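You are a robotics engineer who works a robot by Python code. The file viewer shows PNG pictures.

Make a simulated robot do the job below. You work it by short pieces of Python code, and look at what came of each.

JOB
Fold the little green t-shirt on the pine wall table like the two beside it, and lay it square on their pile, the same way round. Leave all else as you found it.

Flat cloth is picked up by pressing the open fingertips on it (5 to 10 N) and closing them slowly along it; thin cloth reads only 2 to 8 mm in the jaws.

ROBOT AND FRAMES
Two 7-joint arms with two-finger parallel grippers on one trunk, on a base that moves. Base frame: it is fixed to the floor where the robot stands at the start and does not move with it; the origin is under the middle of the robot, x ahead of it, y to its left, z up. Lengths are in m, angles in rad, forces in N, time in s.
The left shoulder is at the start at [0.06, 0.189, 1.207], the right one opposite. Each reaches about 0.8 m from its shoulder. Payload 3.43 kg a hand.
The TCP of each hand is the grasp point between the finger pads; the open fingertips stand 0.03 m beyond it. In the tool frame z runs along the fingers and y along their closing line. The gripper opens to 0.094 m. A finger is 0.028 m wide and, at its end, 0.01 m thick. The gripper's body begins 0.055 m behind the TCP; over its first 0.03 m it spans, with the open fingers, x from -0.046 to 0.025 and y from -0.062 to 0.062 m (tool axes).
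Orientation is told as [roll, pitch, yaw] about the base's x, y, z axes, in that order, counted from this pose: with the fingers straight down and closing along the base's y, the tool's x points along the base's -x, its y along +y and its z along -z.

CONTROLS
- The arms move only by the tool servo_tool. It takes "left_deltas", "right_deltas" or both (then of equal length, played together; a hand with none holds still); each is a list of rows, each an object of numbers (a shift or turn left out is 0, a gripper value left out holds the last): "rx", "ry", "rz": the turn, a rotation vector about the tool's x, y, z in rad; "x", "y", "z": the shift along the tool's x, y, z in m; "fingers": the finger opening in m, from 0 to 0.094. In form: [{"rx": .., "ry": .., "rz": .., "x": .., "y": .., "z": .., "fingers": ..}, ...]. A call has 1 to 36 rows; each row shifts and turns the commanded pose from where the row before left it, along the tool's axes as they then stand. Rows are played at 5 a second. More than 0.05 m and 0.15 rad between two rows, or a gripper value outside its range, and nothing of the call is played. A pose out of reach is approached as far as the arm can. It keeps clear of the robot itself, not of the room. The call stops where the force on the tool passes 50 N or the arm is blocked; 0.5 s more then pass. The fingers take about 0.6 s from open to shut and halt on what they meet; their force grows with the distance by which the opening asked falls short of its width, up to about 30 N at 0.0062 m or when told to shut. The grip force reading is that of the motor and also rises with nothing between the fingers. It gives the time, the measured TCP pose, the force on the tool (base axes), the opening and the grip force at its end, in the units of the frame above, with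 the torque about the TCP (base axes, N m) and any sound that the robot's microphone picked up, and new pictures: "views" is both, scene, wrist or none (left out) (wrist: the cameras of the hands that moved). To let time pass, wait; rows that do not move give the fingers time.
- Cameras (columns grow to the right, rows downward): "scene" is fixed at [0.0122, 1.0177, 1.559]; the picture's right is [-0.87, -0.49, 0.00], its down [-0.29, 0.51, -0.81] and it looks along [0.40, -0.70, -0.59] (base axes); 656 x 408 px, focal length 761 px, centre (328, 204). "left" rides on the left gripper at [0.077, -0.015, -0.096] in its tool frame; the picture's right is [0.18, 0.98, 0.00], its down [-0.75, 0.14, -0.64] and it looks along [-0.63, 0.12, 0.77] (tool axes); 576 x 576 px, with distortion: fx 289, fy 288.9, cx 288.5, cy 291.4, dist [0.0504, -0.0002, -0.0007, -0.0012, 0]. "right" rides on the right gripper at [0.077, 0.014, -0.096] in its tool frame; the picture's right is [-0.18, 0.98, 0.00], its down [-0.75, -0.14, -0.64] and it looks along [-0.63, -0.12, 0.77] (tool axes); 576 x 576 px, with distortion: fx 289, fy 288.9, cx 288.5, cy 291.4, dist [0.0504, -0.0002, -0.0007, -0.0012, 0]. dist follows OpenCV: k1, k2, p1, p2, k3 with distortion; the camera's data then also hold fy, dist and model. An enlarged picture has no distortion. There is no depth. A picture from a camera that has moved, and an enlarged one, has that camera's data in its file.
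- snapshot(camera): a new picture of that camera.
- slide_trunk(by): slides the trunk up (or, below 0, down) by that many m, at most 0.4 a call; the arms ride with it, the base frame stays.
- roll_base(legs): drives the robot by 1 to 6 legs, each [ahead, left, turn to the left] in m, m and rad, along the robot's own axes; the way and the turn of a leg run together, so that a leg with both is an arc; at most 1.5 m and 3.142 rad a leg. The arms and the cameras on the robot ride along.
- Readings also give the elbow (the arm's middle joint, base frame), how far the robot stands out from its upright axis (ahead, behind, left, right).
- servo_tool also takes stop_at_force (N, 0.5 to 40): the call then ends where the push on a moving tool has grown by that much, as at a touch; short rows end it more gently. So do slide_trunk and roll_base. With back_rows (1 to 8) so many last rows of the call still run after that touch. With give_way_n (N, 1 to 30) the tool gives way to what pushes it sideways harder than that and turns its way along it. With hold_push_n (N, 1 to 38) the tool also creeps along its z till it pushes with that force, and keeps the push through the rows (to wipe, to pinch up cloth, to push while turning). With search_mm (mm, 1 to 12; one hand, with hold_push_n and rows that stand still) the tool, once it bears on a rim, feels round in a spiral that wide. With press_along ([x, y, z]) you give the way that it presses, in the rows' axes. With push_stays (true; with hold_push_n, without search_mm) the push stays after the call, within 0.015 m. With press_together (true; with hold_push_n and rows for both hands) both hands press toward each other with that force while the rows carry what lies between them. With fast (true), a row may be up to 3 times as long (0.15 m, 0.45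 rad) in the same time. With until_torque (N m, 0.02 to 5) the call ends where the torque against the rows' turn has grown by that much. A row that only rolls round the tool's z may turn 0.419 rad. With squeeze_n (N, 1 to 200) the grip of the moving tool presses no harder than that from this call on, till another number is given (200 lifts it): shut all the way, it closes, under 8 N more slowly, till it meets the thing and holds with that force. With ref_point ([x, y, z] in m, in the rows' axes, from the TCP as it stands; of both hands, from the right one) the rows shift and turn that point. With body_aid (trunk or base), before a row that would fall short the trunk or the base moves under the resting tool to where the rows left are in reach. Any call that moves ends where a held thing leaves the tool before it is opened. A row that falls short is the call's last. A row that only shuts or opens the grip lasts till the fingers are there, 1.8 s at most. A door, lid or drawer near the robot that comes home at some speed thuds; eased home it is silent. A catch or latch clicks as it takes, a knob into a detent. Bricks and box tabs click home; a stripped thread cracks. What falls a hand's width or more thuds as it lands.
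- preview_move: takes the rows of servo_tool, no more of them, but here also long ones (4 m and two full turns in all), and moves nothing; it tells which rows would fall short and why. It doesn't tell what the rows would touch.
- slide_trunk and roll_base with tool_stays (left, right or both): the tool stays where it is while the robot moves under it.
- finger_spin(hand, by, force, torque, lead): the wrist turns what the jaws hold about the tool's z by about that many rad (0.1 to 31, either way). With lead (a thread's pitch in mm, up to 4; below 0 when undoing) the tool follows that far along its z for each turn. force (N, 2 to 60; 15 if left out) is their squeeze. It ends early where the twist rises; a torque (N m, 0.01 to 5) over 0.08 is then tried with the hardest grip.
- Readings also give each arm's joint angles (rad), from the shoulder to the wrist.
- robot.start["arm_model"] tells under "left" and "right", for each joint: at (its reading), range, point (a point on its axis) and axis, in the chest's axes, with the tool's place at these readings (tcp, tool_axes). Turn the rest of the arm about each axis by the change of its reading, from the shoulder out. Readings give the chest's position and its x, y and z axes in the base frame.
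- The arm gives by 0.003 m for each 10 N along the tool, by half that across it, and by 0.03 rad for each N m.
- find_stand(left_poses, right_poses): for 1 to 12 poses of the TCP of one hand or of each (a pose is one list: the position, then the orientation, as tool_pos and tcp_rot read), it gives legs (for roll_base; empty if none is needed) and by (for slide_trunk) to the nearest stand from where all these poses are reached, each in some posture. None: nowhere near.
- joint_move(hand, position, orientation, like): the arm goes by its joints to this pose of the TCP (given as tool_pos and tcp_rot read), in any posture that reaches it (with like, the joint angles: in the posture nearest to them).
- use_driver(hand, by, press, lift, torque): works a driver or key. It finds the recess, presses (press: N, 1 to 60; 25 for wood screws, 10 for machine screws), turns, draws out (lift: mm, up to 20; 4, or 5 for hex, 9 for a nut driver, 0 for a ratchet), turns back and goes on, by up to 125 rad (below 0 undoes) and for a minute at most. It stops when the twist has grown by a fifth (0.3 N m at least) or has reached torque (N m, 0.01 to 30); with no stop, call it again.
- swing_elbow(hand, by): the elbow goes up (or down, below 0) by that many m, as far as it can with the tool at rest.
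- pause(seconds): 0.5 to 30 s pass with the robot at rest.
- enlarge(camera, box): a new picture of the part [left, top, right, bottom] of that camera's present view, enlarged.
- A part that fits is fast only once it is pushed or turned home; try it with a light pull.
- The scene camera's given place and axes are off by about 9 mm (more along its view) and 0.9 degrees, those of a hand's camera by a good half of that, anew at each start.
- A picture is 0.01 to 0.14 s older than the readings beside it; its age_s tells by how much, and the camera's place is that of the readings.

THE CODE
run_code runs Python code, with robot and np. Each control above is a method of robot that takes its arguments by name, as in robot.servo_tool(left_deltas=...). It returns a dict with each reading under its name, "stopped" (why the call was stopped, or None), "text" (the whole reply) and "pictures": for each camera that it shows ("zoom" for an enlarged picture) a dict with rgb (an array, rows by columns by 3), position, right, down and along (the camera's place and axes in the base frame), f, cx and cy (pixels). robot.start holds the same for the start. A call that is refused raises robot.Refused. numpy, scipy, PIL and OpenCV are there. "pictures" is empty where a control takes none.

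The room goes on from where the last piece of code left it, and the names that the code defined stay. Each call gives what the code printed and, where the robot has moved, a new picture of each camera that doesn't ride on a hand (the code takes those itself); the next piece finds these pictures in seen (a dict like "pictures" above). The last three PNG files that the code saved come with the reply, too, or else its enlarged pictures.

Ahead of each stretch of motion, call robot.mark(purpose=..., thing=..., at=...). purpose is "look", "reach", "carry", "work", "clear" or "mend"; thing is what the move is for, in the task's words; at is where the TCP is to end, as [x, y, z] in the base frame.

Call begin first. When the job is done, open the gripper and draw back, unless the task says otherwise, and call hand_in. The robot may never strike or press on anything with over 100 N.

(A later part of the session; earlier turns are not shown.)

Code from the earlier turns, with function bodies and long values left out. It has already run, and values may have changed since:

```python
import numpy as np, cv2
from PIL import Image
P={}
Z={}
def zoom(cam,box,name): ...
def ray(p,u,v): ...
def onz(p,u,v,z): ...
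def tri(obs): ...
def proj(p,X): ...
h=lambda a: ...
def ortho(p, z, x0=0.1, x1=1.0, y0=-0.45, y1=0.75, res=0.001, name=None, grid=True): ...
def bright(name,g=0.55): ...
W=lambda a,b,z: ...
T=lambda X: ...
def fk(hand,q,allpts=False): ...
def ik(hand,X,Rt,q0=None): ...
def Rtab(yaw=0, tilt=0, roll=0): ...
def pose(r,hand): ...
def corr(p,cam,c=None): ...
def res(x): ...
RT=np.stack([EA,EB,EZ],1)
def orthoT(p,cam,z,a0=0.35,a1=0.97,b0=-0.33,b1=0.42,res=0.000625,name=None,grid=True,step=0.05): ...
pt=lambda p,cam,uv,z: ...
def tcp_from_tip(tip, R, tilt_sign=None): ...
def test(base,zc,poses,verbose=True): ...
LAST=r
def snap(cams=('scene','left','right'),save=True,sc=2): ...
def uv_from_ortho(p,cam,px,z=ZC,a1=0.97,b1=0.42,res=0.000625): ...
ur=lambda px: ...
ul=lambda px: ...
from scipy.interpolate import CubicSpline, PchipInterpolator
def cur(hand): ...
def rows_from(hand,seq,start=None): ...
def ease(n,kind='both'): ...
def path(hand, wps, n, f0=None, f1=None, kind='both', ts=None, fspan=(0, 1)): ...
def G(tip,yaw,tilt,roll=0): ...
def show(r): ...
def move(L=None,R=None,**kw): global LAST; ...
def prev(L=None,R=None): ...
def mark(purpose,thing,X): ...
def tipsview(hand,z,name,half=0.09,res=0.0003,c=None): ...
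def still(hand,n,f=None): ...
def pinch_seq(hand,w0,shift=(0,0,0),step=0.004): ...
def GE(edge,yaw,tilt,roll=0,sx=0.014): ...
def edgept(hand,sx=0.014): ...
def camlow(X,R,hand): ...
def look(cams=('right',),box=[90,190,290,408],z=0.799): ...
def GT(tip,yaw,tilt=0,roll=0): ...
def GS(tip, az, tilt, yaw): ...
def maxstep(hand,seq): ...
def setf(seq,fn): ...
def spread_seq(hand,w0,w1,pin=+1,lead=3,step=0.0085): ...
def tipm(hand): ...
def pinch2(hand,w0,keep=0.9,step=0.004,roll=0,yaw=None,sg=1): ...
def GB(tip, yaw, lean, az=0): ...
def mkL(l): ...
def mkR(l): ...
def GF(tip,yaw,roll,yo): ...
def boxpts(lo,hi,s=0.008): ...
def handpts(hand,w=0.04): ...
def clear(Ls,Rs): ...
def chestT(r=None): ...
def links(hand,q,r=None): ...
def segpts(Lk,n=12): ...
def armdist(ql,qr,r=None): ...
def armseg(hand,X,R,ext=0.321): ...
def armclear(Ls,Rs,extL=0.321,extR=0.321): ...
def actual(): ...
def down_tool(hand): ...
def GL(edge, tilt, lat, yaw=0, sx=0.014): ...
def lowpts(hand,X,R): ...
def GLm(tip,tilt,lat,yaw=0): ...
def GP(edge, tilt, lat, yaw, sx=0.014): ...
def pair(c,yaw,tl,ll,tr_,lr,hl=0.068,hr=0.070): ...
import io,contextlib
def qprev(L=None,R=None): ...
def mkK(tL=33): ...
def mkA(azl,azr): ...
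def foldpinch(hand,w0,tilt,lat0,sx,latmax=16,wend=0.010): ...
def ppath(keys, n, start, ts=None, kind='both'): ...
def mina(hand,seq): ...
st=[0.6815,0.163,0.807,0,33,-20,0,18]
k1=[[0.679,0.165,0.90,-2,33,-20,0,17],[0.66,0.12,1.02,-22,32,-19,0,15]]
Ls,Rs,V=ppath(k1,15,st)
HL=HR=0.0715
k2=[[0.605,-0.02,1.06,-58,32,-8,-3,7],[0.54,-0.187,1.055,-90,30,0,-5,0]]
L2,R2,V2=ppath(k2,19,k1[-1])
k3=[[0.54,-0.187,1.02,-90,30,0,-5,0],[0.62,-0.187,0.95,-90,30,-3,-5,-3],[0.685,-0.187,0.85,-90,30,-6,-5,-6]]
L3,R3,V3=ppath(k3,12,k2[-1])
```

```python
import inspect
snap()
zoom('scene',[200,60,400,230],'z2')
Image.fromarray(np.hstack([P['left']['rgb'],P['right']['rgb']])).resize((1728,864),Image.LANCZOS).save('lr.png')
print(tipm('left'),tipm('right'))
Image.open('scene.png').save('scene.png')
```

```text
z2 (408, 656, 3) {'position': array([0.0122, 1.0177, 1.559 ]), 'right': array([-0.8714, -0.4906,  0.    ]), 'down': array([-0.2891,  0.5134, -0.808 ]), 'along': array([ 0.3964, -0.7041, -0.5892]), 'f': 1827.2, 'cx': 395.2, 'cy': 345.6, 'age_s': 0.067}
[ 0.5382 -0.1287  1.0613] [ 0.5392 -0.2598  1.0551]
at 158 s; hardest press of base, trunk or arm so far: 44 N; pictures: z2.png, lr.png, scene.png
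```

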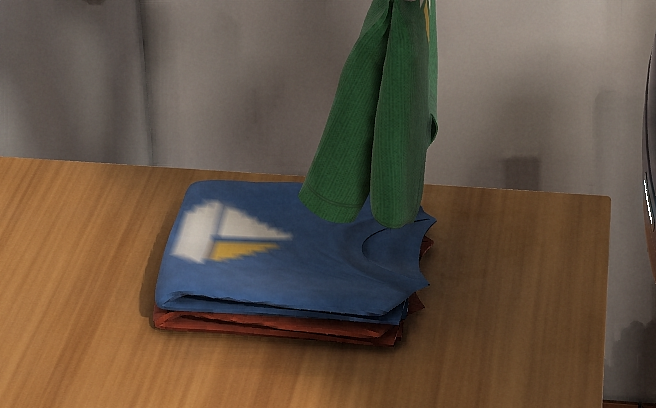

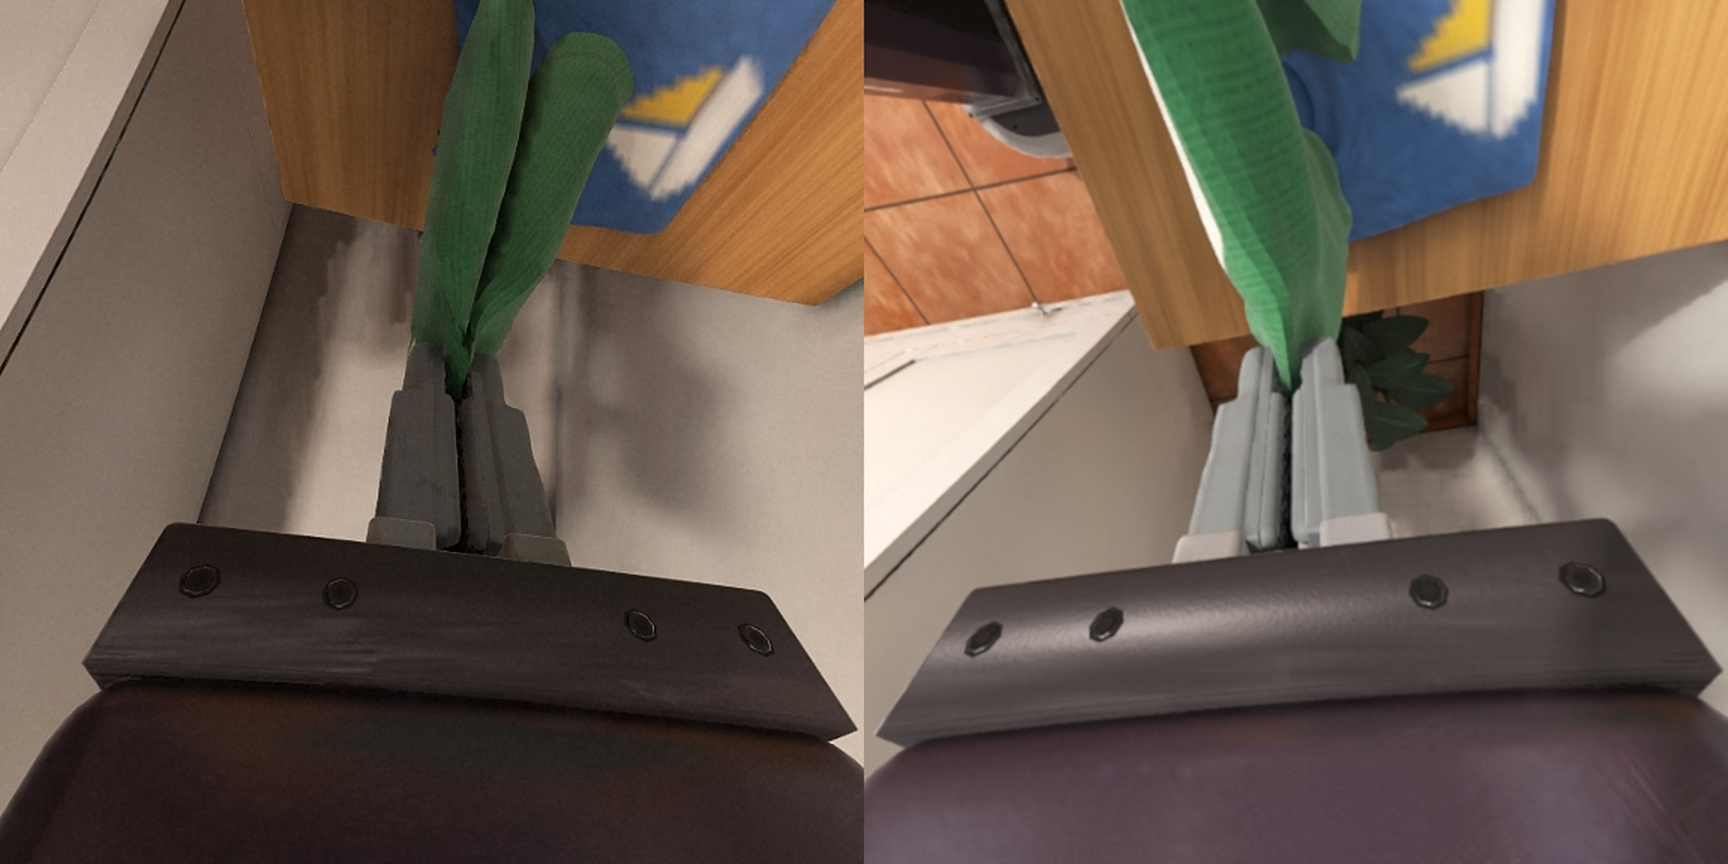

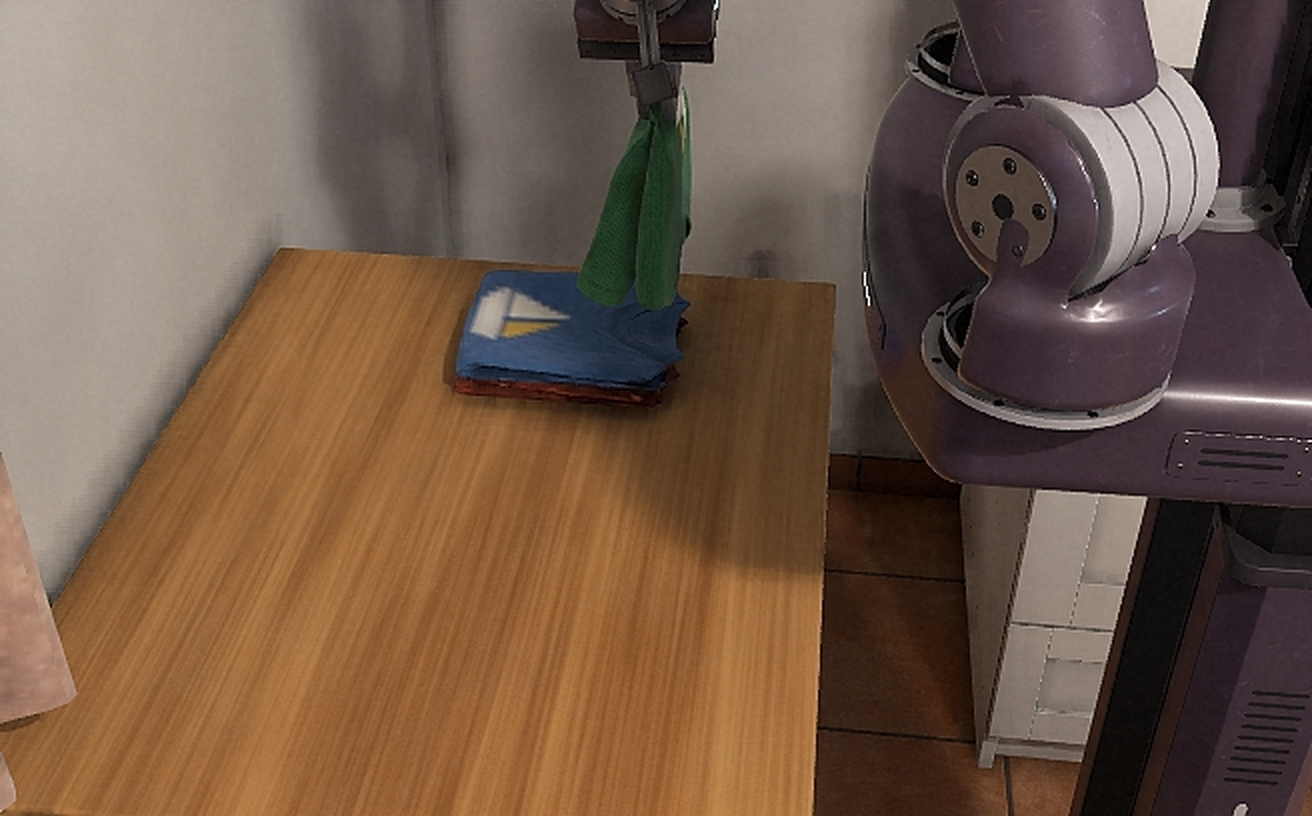

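```python
S=corr(Z['z2'],'scene');Lc=corr(P['left'],'left');Rc=corr(P['right'],'right')
for nm,o in dict(hem_far=[(S,299,199),(Lc,634/1.5,85/1.5)],hem_left=[(S,330,222),(Lc,585/1.5,33/1.5)],hem_farR=[(S,299,199),(Rc,(1358-864)/1.5,58/1.5)]).items():
    X,e=tri(o);print(nm,T(X).round(3),np.round(e,4))
for z in(0.86,0.87,0.88):
    print(z,[T(onz(S,*uv,z)).round(3) for uv in[(375,222),(397,228),(420,220)]])
a=orthoT(P['left'],'left',0.825,a0=0.45,a1=0.78,b0=-0.33,b1=0.0,res=0.0005,step=0.02)
b=orthoT(P['right'],'right',0.825,a0=0.45,a1=0.78,b0=-0.33,b1=0.0,res=0.0005,step=0.02)
c=orthoT(Z['z2'],'scene',0.825,a0=0.45,a1=0.78,b0=-0.33,b1=0.0,res=0.0005,step=0.02)
Image.fromarray(np.hstack([a,b,c])).save('o.png')
zoom('left',[260,0,440,180],'z1');zoom('right',[200,0,380,180],'z3')
```

```text
hem_far [ 0.605 -0.123  0.9  ] [0.0073 0.0073]
hem_left [ 0.581 -0.12   0.883] [0.0049 0.0049]
hem_farR [ 0.598 -0.17   0.867] [0.0089 0.0089]
0.86 [array([ 0.55 , -0.157,  0.86 ]), array([ 0.533, -0.151,  0.86 ]), array([ 0.518, -0.163,  0.86 ])]
0.87 [array([ 0.548, -0.141,  0.87 ]), array([ 0.531, -0.135,  0.87 ]), array([ 0.517, -0.147,  0.87 ])]
0.88 [array([ 0.546, -0.126,  0.88 ]), array([ 0.53, -0.12,  0.88]), array([ 0.515, -0.132,  0.88 ])]
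z1 (576, 576, 3) {'position': array([0.4826, 0.2051, 1.1323]), 'right': array([ 0.8441,  0.5285, -0.0909]), 'down': array([ 0.2581, -0.2516,  0.9328]), 'along': array([ 0.47  , -0.8109, -0.3488]), 'f': 940.7, 'cx': 91.8, 'cy': 911.3, 'age_s': 0.032}
z3 (576, 576, 3) {'position': array([0.5845, 0.037 , 1.1868]), 'right': array([ 0.9767,  0.2143, -0.0117]), 'down': array([ 0.182 , -0.7977,  0.5749]), 'along': array([ 0.1138, -0.5637, -0.8181]), 'f': 936.2, 'cx': 282.6, 'cy': 907.0, 'age_s': 0.026}
at 158 s; hardest press of base, trunk or arm so far: 44 N; pictures: o.png, z1.png, z3.png
```

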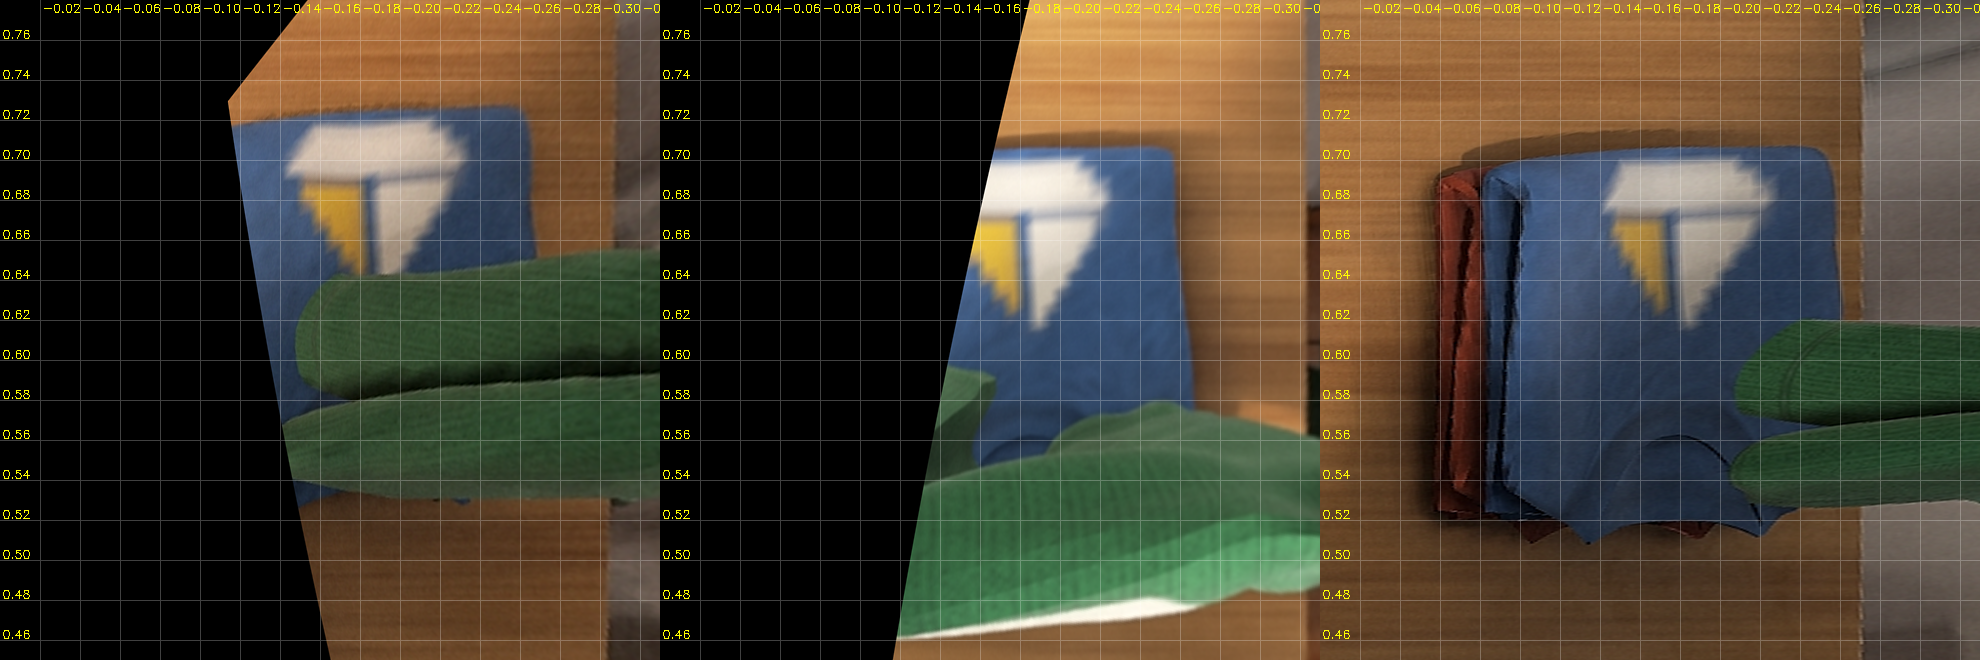

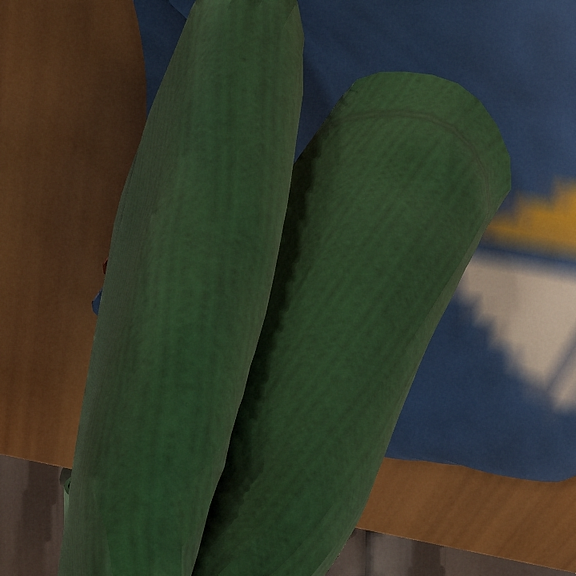

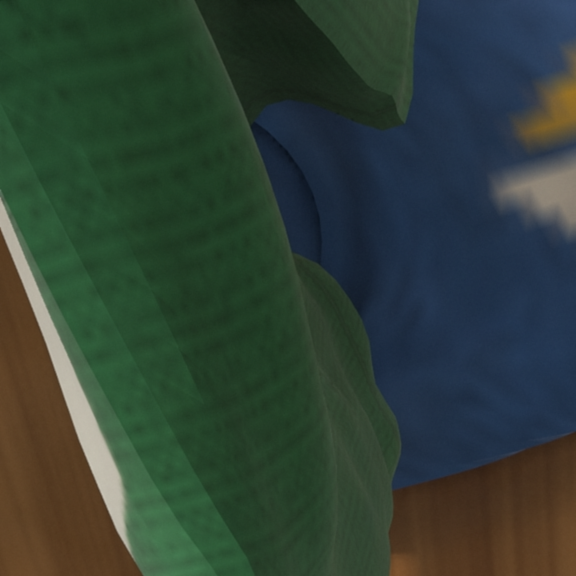

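```python
print({k:np.round(RT.T@np.array(v),2) for k,v in LAST.items() if 'force' in k and np.size(v)==3})
st=k2[-1]
for tl,tr_ in[(30,-5),(25,-5),(22,-5),(20,-5),(20,-8),(18,-8),(25,0)]:
    l,r_=pair([0.49,-0.185,1.03],-90,tl,0,tr_,0,hl=HL,hr=HR)
    print(tl,tr_,clear([(*l,None)],[(*r_,None)]),armclear([(*l,None)],[(*r_,None)]))
```

```text
{'left_force': array([-0.18,  0.08, -0.1 ]), 'right_force': array([ 0.04,  0.09, -0.4 ])}
30 -5 [0.026] [0.223]
25 -5 [0.014] [0.208]
22 -5 [0.007] [0.198]
20 -5 [0.002] [0.192]
20 -8 [0.008] [0.196]
18 -8 [0.003] [0.19]
25 0 [0.004] [0.199]
at 158 s; hardest press of base, trunk or arm so far: 44 N; pictures: none, as the robot has not moved
```

```python
def ppath2(keys,n,start,ts=None,kind='both'):
    A=np.array([start]+keys,float)
    if ts is None:
        L=np.linalg.norm(np.diff(A[:,:3],axis=0),axis=1)+0.1*np.radians(np.abs(np.diff(A[:,3])))+1e-4;ts=np.r_[0,np.cumsum(L)]/L.sum()
    V=PchipInterpolator(ts,A)(np.clip(ease(n,kind),0,1))
    Ls=[];Rs=[]
    for v in V:
        l,r_=pair(v[:3],*v[3:8],hl=v[8],hr=v[8]);Ls.append((*l,None));Rs.append((*r_,None))
    return Ls,Rs,V
K0=list(k2[-1])+[0.0715]
K1=[0.487,-0.184,1.03,-90,25,0,-5,0,0.0735]
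Ls,Rs,V=ppath2([K1],9,K0)
print(clear(Ls,Rs),armclear(Ls,Rs),mina('left',Ls),mina('right',Rs));tx=qprev(Ls,Rs);print(tx)
```

```text
[0.026 0.025 0.024 0.023 0.022 0.02  0.019 0.018 0.018] [0.234 0.232 0.229 0.225 0.222 0.218 0.214 0.211 0.21 ] [0.475 0.47  0.463 0.455 0.448 0.44  0.433 0.428 0.425] [0.475 0.47  0.463 0.455 0.448 0.44  0.433 0.428 0.425]
every row is in reach
at 158 s; hardest press of base, trunk or arm so far: 44 N; pictures: scene
```

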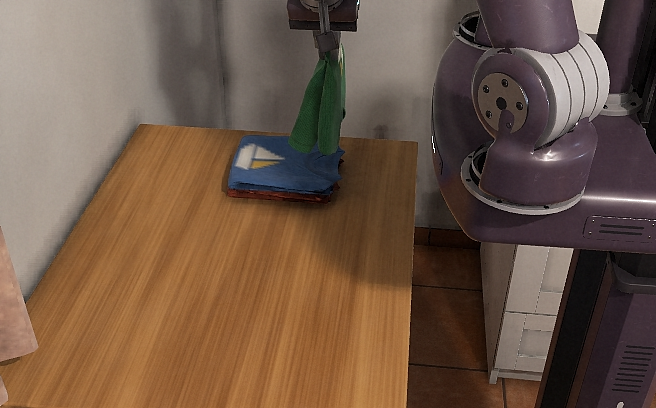

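```python
mark('carry','green t-shirt',Ls[-1][0])
r=move(Ls,Rs);actual()
snap(save=False)
zoom('scene',[200,60,400,230],'z2')
Image.fromarray(np.hstack([P['left']['rgb'],P['right']['rgb']])).resize((1728,864),Image.LANCZOS).save('lr.png')
```

```text
left tcp [ 0.4873 -0.1105  1.0641] tipmid [ 0.4871 -0.1232  1.0369] z [-0.   -0.42 -0.91] F [ 0.3 -0.4 -0.1] M [-0.06  0.02  0.03] w 0.0065 g 8.9 q [-0.91  0.42  0.12  2.1  -2.08 -0.31  1.47]
right tcp [ 0.487  -0.2592  1.0603] tipmid [ 0.4869 -0.2565  1.0304] z [-0.    0.09 -1.  ] F [ 0.1  0.6 -0.3] M [0.03 0.02 0.05] w 0.0071 g 10.9 q [ 0.61 -0.03  0.49  2.23  0.14  0.51  0.84]
t 161.2 stopped None chest [0.2214 0.0493 1.2062]
left joints allow a turn about the tool's z of: [5.061, -1.571]
right joints allow a turn about the tool's z of: [2.094, -3.84]
hardest press of base, trunk or arm so far: 44 N
stops so far: 1
arm gap 0.218 [ 0.4862 -0.0555  1.1867] [ 0.4862 -0.273   1.1946]
z2 (408, 656, 3) {'position': array([0.0122, 1.0177, 1.559 ]), 'right': array([-0.8714, -0.4906,  0.    ]), 'down': array([-0.2891,  0.5134, -0.808 ]), 'along': array([ 0.3964, -0.7041, -0.5892]), 'f': 1827.2, 'cx': 395.2, 'cy': 345.6, 'age_s': 0.063}
at 161 s; hardest press of base, trunk or arm so far: 44 N; pictures: scene, z2.png, lr.png
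```

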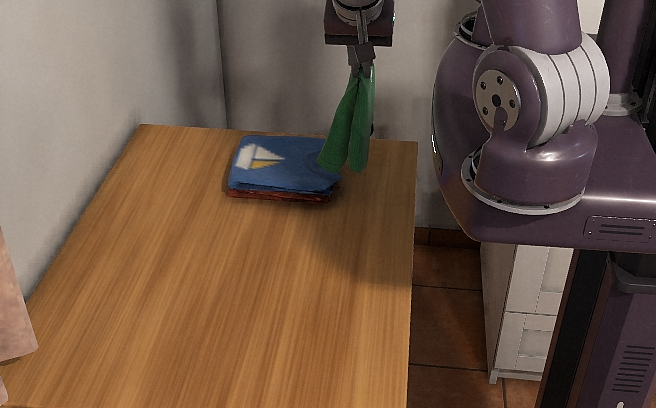

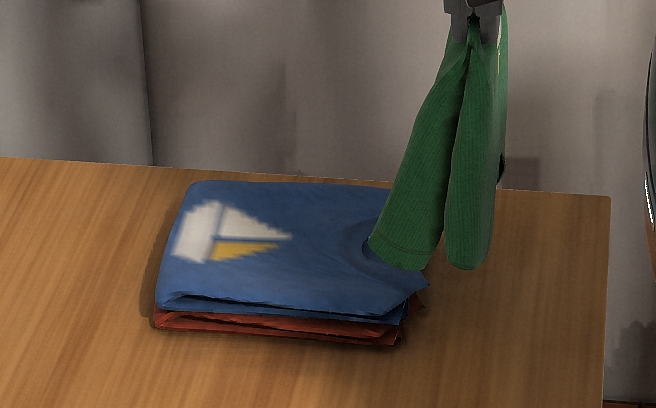

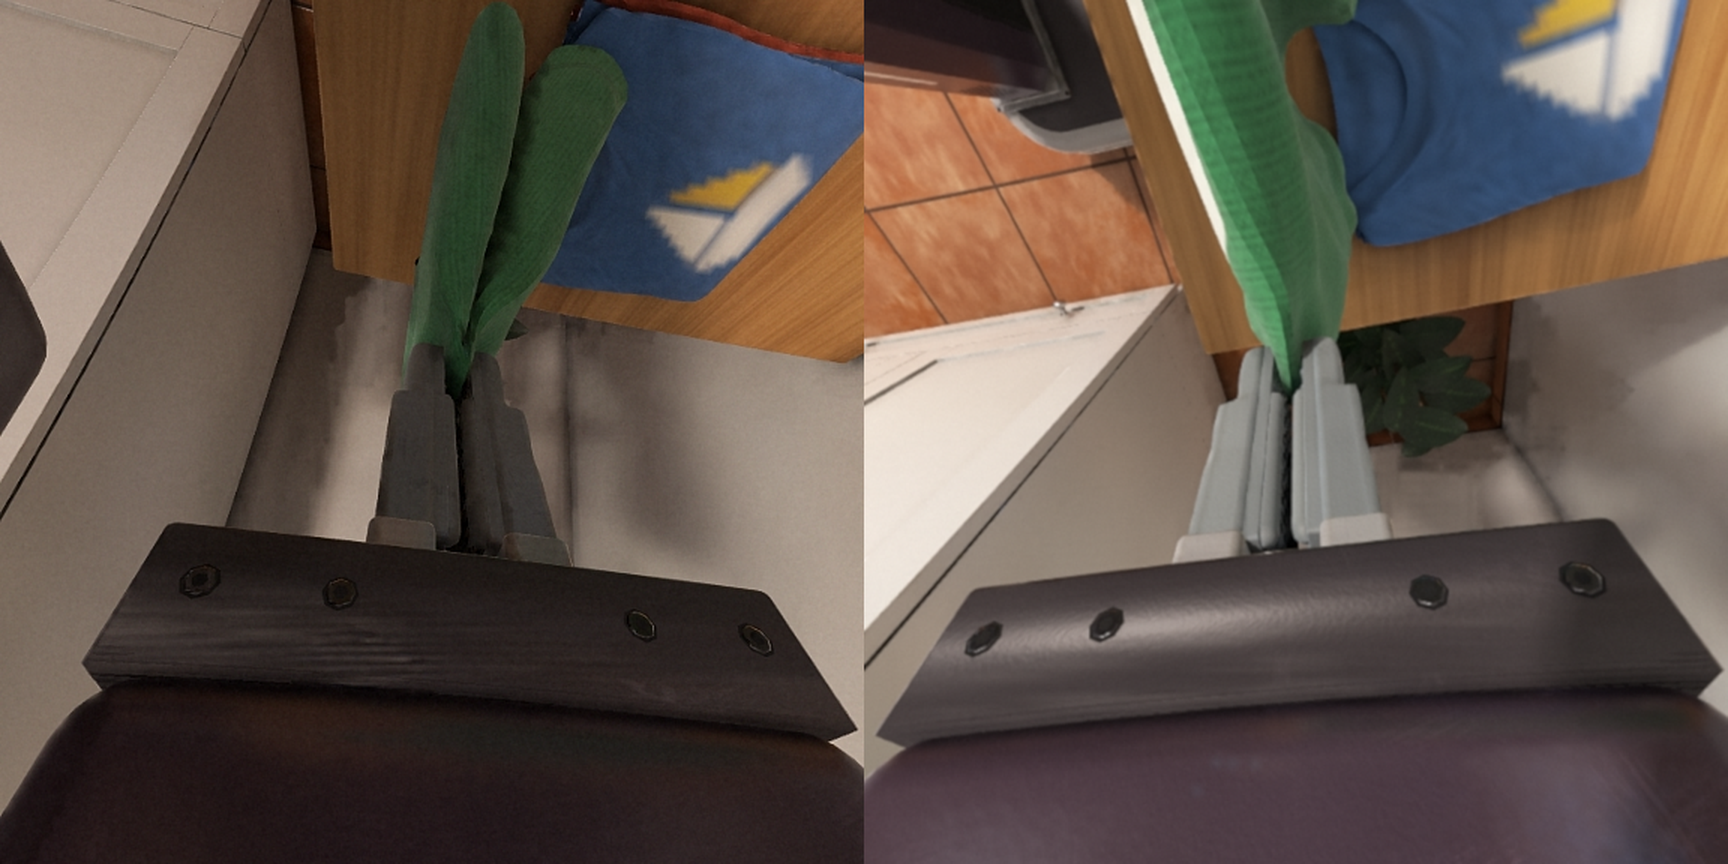

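```python
S=corr(Z['z2'],'scene');Lc=corr(P['left'],'left');Rc=corr(P['right'],'right')
for nm,o in dict(hem_far=[(S,368,245),(Lc,627/1.5,90/1.5)],hem_left=[(S,405,269),(Lc,578/1.5,45/1.5)],col_left=[(S,466,269),(Lc,498/1.5,3/1.5)],crest=[(S,368,245),(Rc,(1356-864)/1.5,18/1.5)]).items():
    X,e=tri(o);print(nm,T(X).round(3),np.round(e,4))
a=orthoT(P['left'],'left',0.845,a0=0.42,a1=0.75,b0=-0.33,b1=0.0,res=0.0005,step=0.02)
b=orthoT(P['right'],'right',0.845,a0=0.42,a1=0.75,b0=-0.33,b1=0.0,res=0.0005,step=0.02)
c=orthoT(Z['z2'],'scene',0.845,a0=0.42,a1=0.75,b0=-0.33,b1=0.0,res=0.0005,step=0.02)
Image.fromarray(np.hstack([a,b,c])).save('o.png')
zoom('left',[260,0,440,180],'z1');zoom('right',[200,0,380,180],'z3')
```

```text
hem_far [ 0.553 -0.106  0.877] [0.0056 0.0056]
hem_left [ 0.527 -0.102  0.86 ] [0.0058 0.0058]
col_left [ 0.486 -0.093  0.868] [0.0066 0.0066]
crest [ 0.545 -0.151  0.843] [0.0095 0.0095]
z1 (576, 576, 3) {'position': array([0.4361, 0.1853, 1.1185]), 'right': array([ 0.8419,  0.5337, -0.0808]), 'down': array([ 0.2908, -0.3224,  0.9008]), 'along': array([ 0.4547, -0.7818, -0.4266]), 'f': 940.7, 'cx': 91.8, 'cy': 911.3, 'age_s': 0.033}
z3 (576, 576, 3) {'position': array([0.5363, 0.0195, 1.1622]), 'right': array([ 0.9762,  0.2156, -0.0202]), 'down': array([ 0.1879, -0.7968,  0.5745]), 'along': array([ 0.1077, -0.5645, -0.8184]), 'f': 936.2, 'cx': 282.6, 'cy': 907.0, 'age_s': 0.027}
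at 162 s; hardest press of base, trunk or arm so far: 44 N; pictures: o.png, z1.png, z3.png
```

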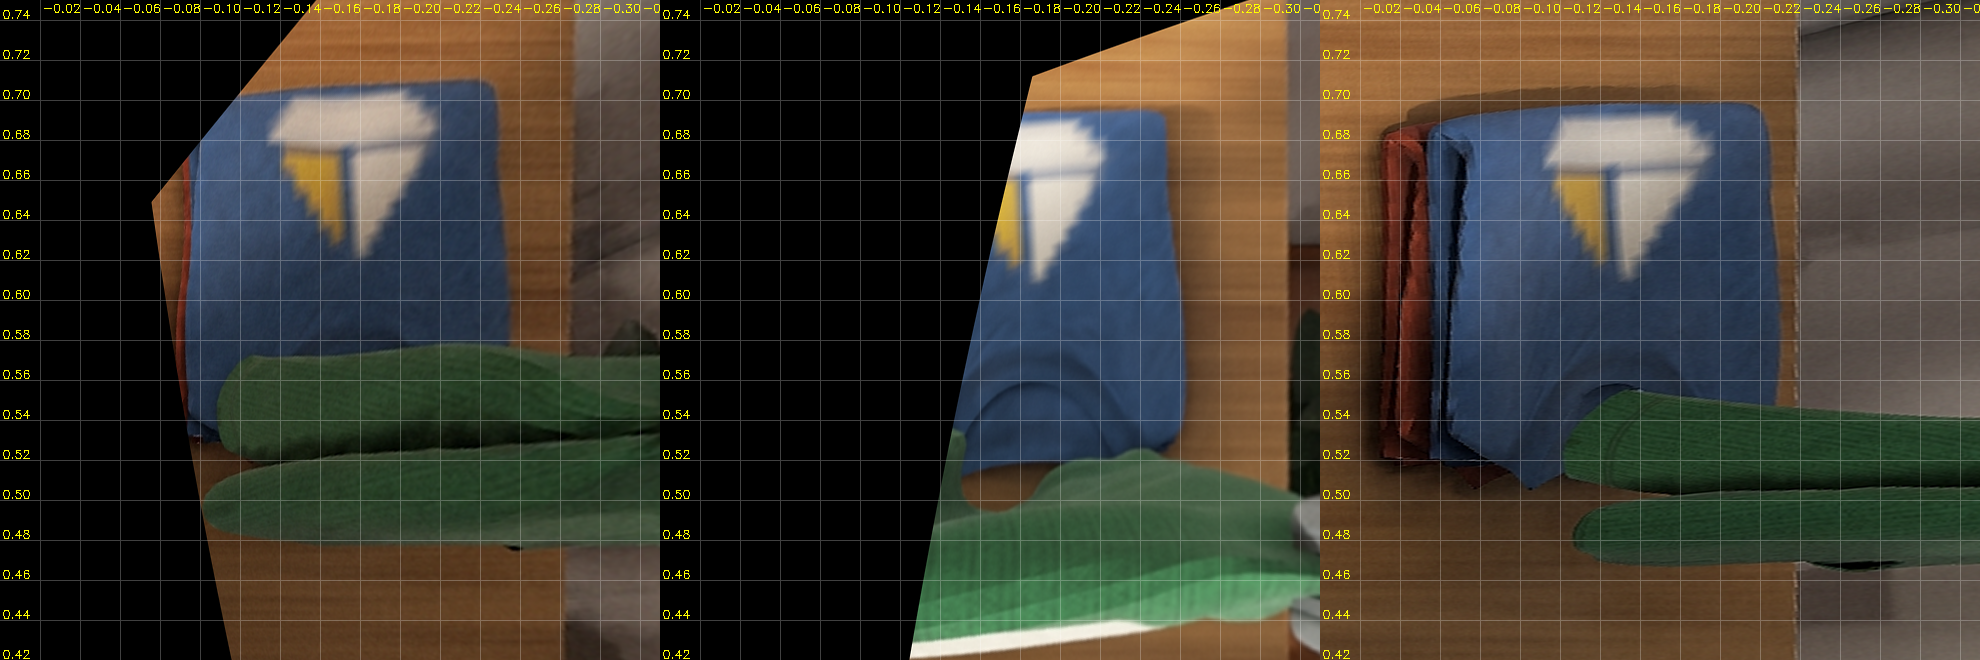

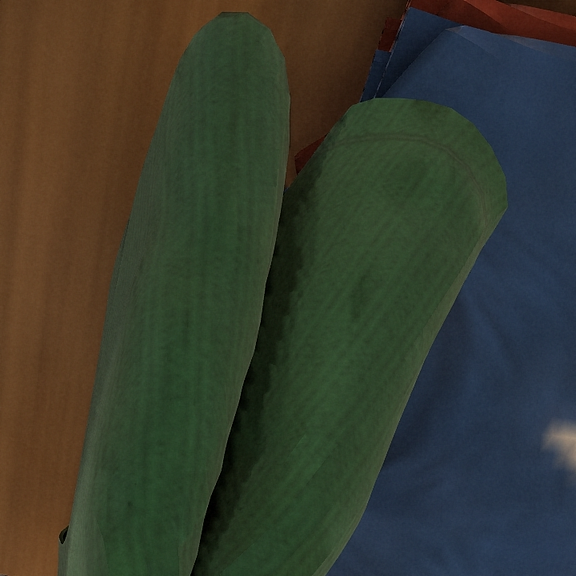

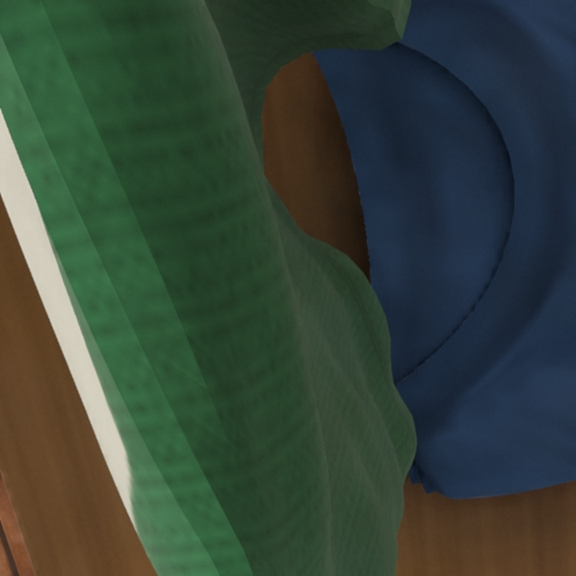

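```python
import types
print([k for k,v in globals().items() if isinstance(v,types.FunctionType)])
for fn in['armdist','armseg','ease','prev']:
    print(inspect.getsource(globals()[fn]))
kA=[[0.462,-0.172,1.005,-90,25,-8,-5,-8,0.0745],[0.455,-0.168,0.975,-90,25,-12,-5,-12,0.075]]
kB=[[0.51,-0.182,0.972,-90,25,-12,-5,-12,0.075],[0.565,-0.190,0.955,-90,25,-12,-5,-12,0.075],[0.62,-0.188,0.915,-90,25,-10,-5,-10,0.075],[0.66,-0.184,0.872,-90,25,-8,-5,-8,0.0745]]
Ls,Rs,V=ppath2(kA+kB,30,K1)
print(clear(Ls,Rs),armclear(Ls,Rs),mina('left',Ls),mina('right',Rs));tx=qprev(Ls,Rs);print(tx)
print(Ls[5][1][:,2])
```

```text
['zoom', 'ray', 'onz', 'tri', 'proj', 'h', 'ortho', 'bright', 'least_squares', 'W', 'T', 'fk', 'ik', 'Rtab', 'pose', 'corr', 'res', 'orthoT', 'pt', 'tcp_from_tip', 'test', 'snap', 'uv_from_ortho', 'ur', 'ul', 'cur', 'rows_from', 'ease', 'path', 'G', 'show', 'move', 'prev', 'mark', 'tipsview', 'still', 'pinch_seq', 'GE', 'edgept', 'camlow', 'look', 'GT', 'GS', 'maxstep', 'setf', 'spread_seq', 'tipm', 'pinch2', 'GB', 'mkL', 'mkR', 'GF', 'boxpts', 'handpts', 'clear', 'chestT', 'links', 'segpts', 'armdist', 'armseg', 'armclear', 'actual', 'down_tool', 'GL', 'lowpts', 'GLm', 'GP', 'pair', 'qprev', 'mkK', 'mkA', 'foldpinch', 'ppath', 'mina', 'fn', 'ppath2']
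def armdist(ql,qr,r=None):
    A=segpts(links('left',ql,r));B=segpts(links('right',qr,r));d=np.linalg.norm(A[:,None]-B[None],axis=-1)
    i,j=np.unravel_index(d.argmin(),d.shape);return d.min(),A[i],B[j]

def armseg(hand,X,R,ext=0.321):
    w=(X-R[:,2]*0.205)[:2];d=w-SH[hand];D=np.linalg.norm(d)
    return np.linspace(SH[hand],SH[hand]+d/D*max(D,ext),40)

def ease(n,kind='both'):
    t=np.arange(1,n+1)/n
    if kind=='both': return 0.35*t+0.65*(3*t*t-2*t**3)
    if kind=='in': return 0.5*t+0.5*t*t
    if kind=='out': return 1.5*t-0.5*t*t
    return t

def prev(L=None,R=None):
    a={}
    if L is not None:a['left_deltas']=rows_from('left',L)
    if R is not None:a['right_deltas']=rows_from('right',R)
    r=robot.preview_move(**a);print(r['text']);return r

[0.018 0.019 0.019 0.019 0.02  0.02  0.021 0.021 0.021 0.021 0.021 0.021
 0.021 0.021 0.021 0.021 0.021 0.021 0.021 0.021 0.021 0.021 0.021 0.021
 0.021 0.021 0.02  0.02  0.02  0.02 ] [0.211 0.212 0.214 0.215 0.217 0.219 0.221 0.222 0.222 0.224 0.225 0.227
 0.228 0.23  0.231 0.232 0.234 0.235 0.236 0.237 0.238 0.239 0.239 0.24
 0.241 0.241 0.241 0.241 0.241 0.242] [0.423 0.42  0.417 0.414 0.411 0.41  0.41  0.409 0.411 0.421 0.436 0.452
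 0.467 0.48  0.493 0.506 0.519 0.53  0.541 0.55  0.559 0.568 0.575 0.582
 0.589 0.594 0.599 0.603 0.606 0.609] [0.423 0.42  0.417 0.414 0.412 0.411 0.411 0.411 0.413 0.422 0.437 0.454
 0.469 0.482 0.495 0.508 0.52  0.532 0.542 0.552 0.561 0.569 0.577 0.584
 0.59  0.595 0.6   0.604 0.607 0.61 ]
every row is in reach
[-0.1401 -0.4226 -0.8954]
at 162 s; hardest press of base, trunk or arm so far: 44 N; pictures: scene
```

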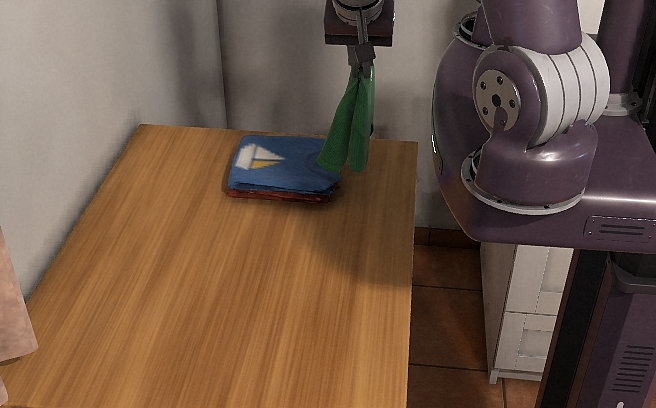

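```python
kA=[[0.468,-0.176,1.008,-90,25,-7,-5,-7,0.0745],[0.46,-0.171,0.978,-90,25,-12,-5,-12,0.075]]
Ls,Rs,V=ppath2(kA,8,K1);K2=kA[-1]
mark('carry','green t-shirt',Ls[-1][0])
r=move(Ls,Rs);actual()
def views(z=0.82,a0=0.42,a1=0.75,box=[200,80,400,230]):
    snap(save=False)
    with contextlib.redirect_stdout(io.StringIO()): zoom('scene',box,'z2')
    a=orthoT(P['left'],'left',z,a0=a0,a1=a1,b0=-0.33,b1=0.0,res=0.0005,step=0.02)
    b=orthoT(P['right'],'right',z,a0=a0,a1=a1,b0=-0.33,b1=0.0,res=0.0005,step=0.02)
    c=orthoT(Z['z2'],'scene',z,a0=a0,a1=a1,b0=-0.33,b1=0.0,res=0.0005,step=0.02)
    Image.fromarray(np.hstack([a,b,c])).save('o.png')
    Image.fromarray(np.hstack([P['left']['rgb'],P['right']['rgb']])).resize((1728,864),Image.LANCZOS).save('lr.png')
    im=Image.open('z2.png');im.resize((im.width*2,im.height*2),Image.LANCZOS).save('z2b.png')
views()
```

```text
left tcp [ 0.4675 -0.0957  1.0099] tipmid [ 0.4619 -0.1083  0.9833] z [-0.19 -0.42 -0.89] F [-0.1 -0.9  0. ] M [-0.08 -0.05  0.06] w 0.0065 g 8.8 q [-0.84  0.51  0.26  2.03 -1.85 -0.45  1.23]
right tcp [ 0.467  -0.2489  1.0067] tipmid [ 0.4608 -0.2463  0.9775] z [-0.21  0.09 -0.97] F [-0.2  1.3 -0.2] M [ 0.05 -0.03  0.02] w 0.0071 g 10.3 q [ 0.53  0.16  0.56  2.16 -0.06  0.48  1.11]
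t 163.6 stopped None chest [0.2217 0.0494 1.2062]
left joints allow a turn about the tool's z of: [4.887, -1.745]
right joints allow a turn about the tool's z of: [1.745, -4.014]
hardest press of base, trunk or arm so far: 44 N
stops so far: 1
arm gap 0.222 [ 0.4915 -0.0407  1.1304] [ 0.493  -0.2628  1.1382]
at 164 s; hardest press of base, trunk or arm so far: 44 N; pictures: scene, o.png, lr.png, z2b.png
```

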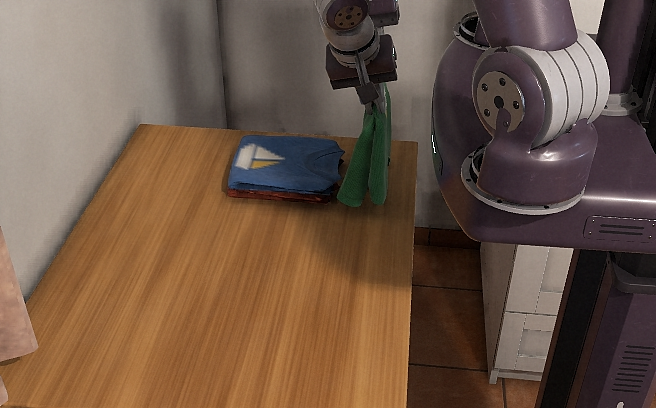

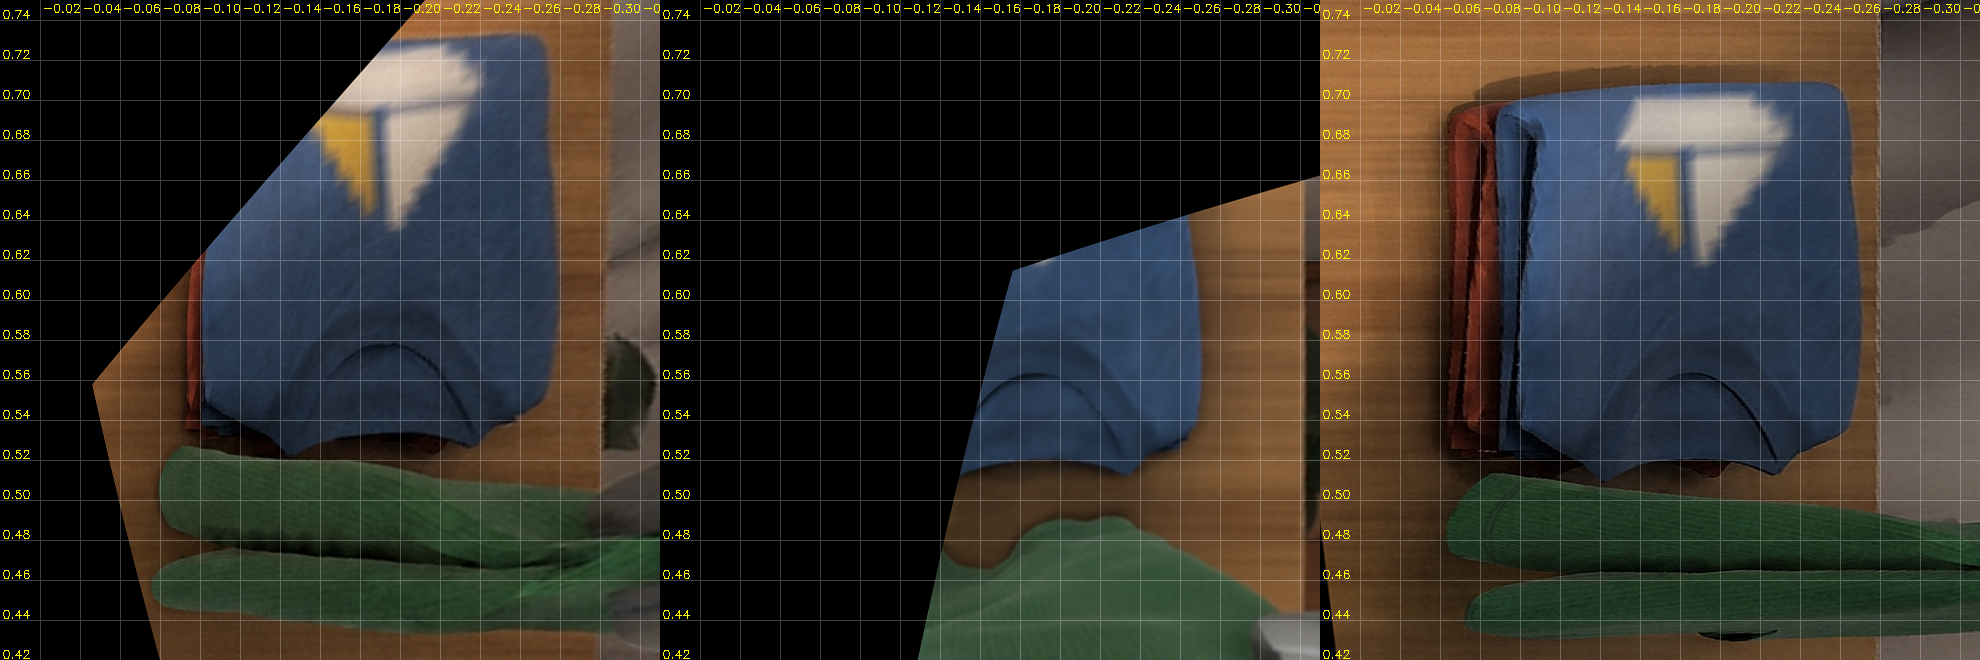

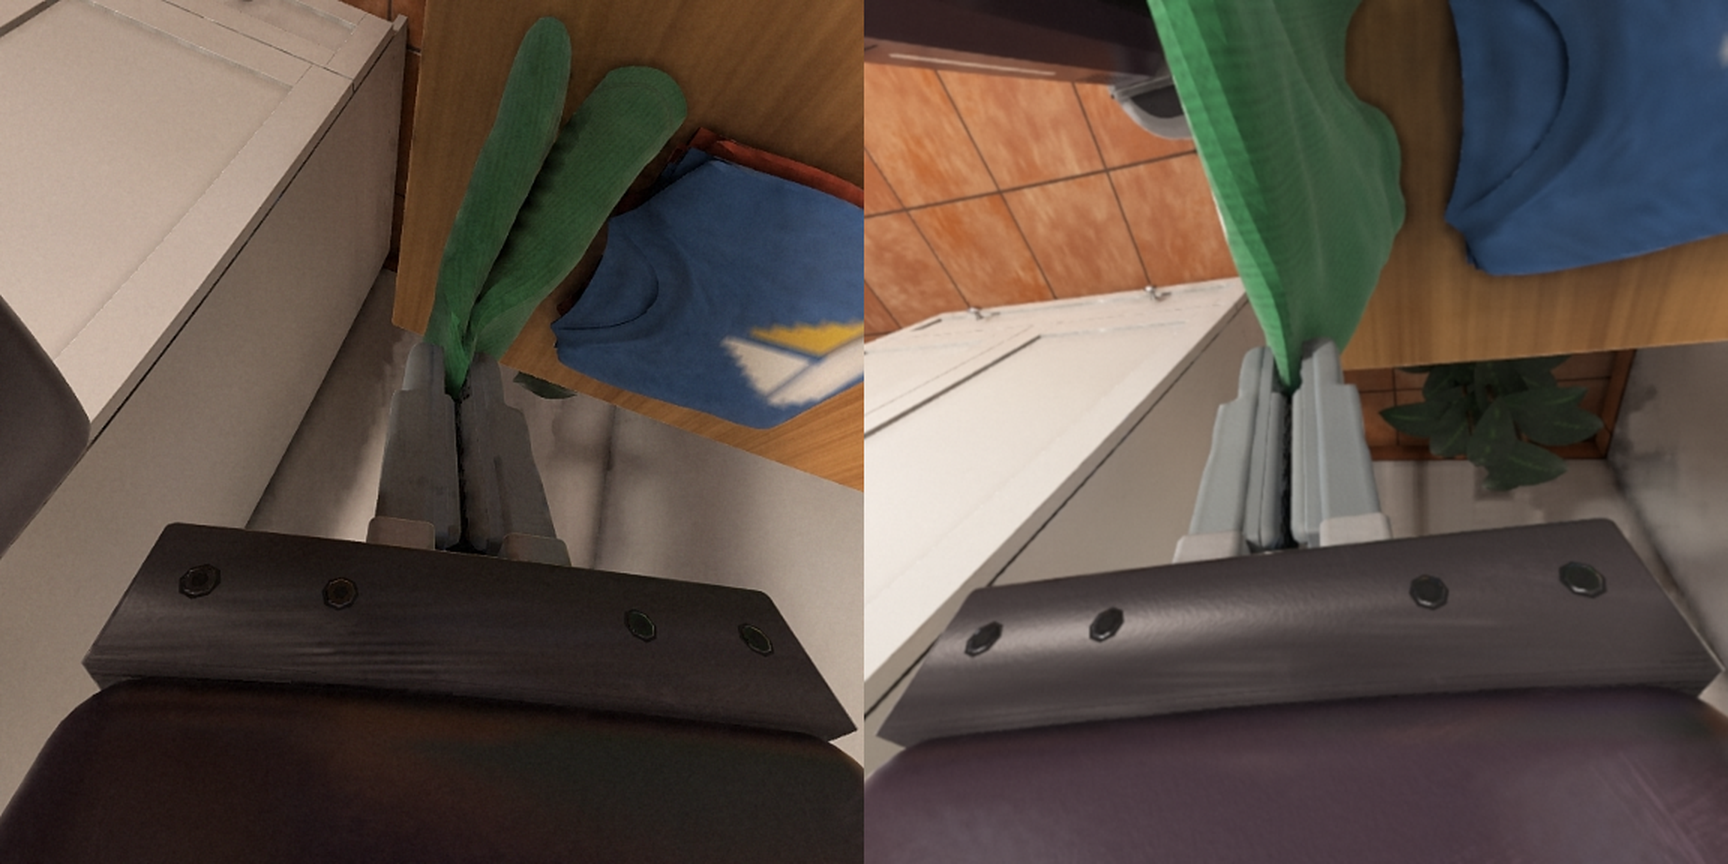

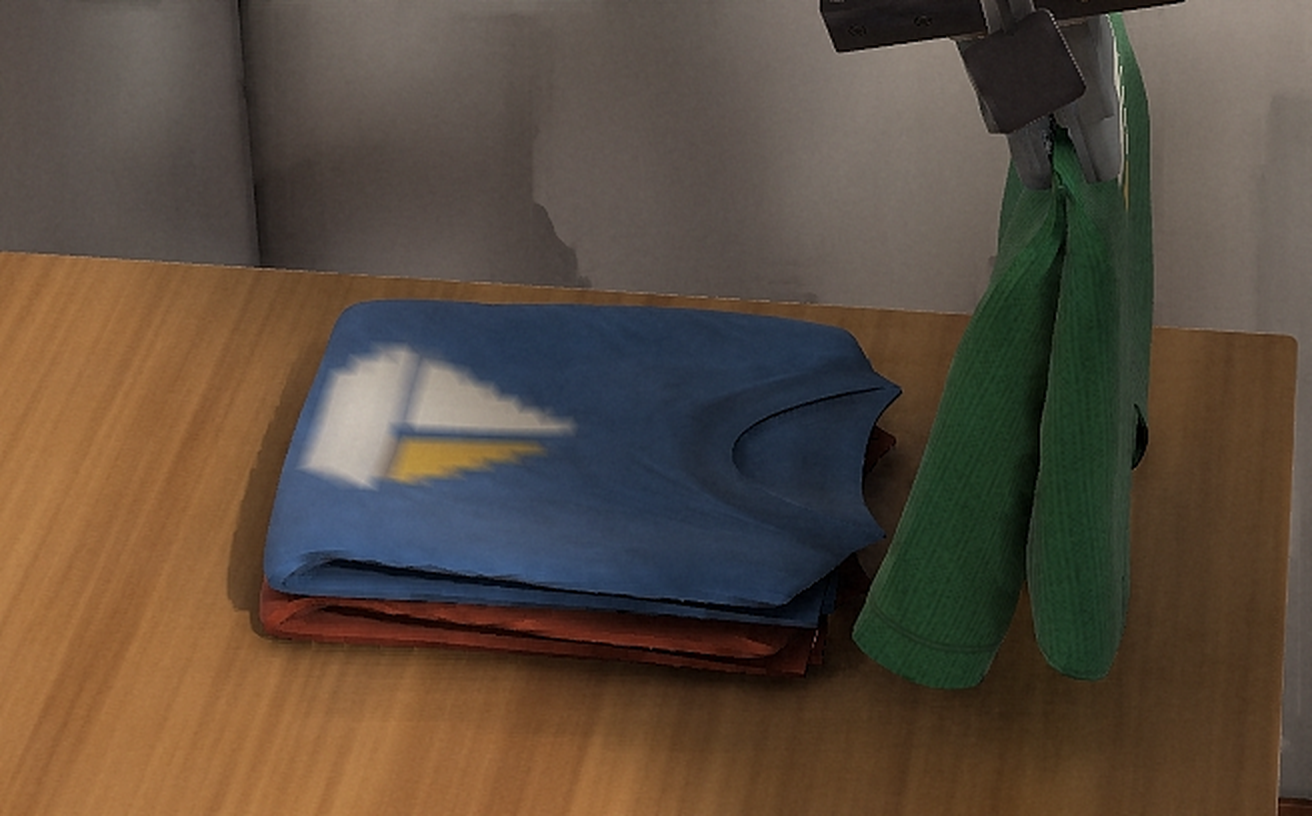

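```python
kB=[[0.51,-0.185,0.972,-90,25,-12,-5,-12,0.075],[0.57,-0.195,0.952,-90,25,-12,-5,-12,0.075]]
Ls,Rs,V=ppath2(kB,11,K2);K3=kB[-1]
print(clear(Ls,Rs).min(),armclear(Ls,Rs).min())
mark('carry','green t-shirt',Ls[-1][0])
r=move(Ls,Rs);actual();views()
```

```text
0.021 0.223
left tcp [ 0.5762 -0.1191  0.9839] tipmid [ 0.5704 -0.1319  0.9574] z [-0.19 -0.43 -0.88] F [-0.3 -0.9 -0.2] M [-0.11 -0.06  0.08] w 0.0065 g 8.8 q [-0.69  0.83  0.09  1.69 -2.22 -0.6   1.5 ]
right tcp [ 0.5753 -0.2729  0.9812] tipmid [ 0.5691 -0.2703  0.952 ] z [-0.21  0.08 -0.97] F [-0.4  1.5 -0.1] M [ 0.05 -0.02  0.02] w 0.0071 g 10.7 q [ 0.44  0.47  0.47  1.77 -0.01  0.65  1.17]
t 166.4 stopped None chest [0.2227 0.0494 1.2064]
left joints allow a turn about the tool's z of: [4.712, -1.396]
right joints allow a turn about the tool's z of: [1.745, -4.014]
hardest press of base, trunk or arm so far: 44 N
stops so far: 1
arm gap 0.223 [ 0.6007 -0.0633  1.1038] [ 0.602  -0.2861  1.1129]
at 167 s; hardest press of base, trunk or arm so far: 44 N; pictures: scene, o.png, lr.png, z2b.png
```

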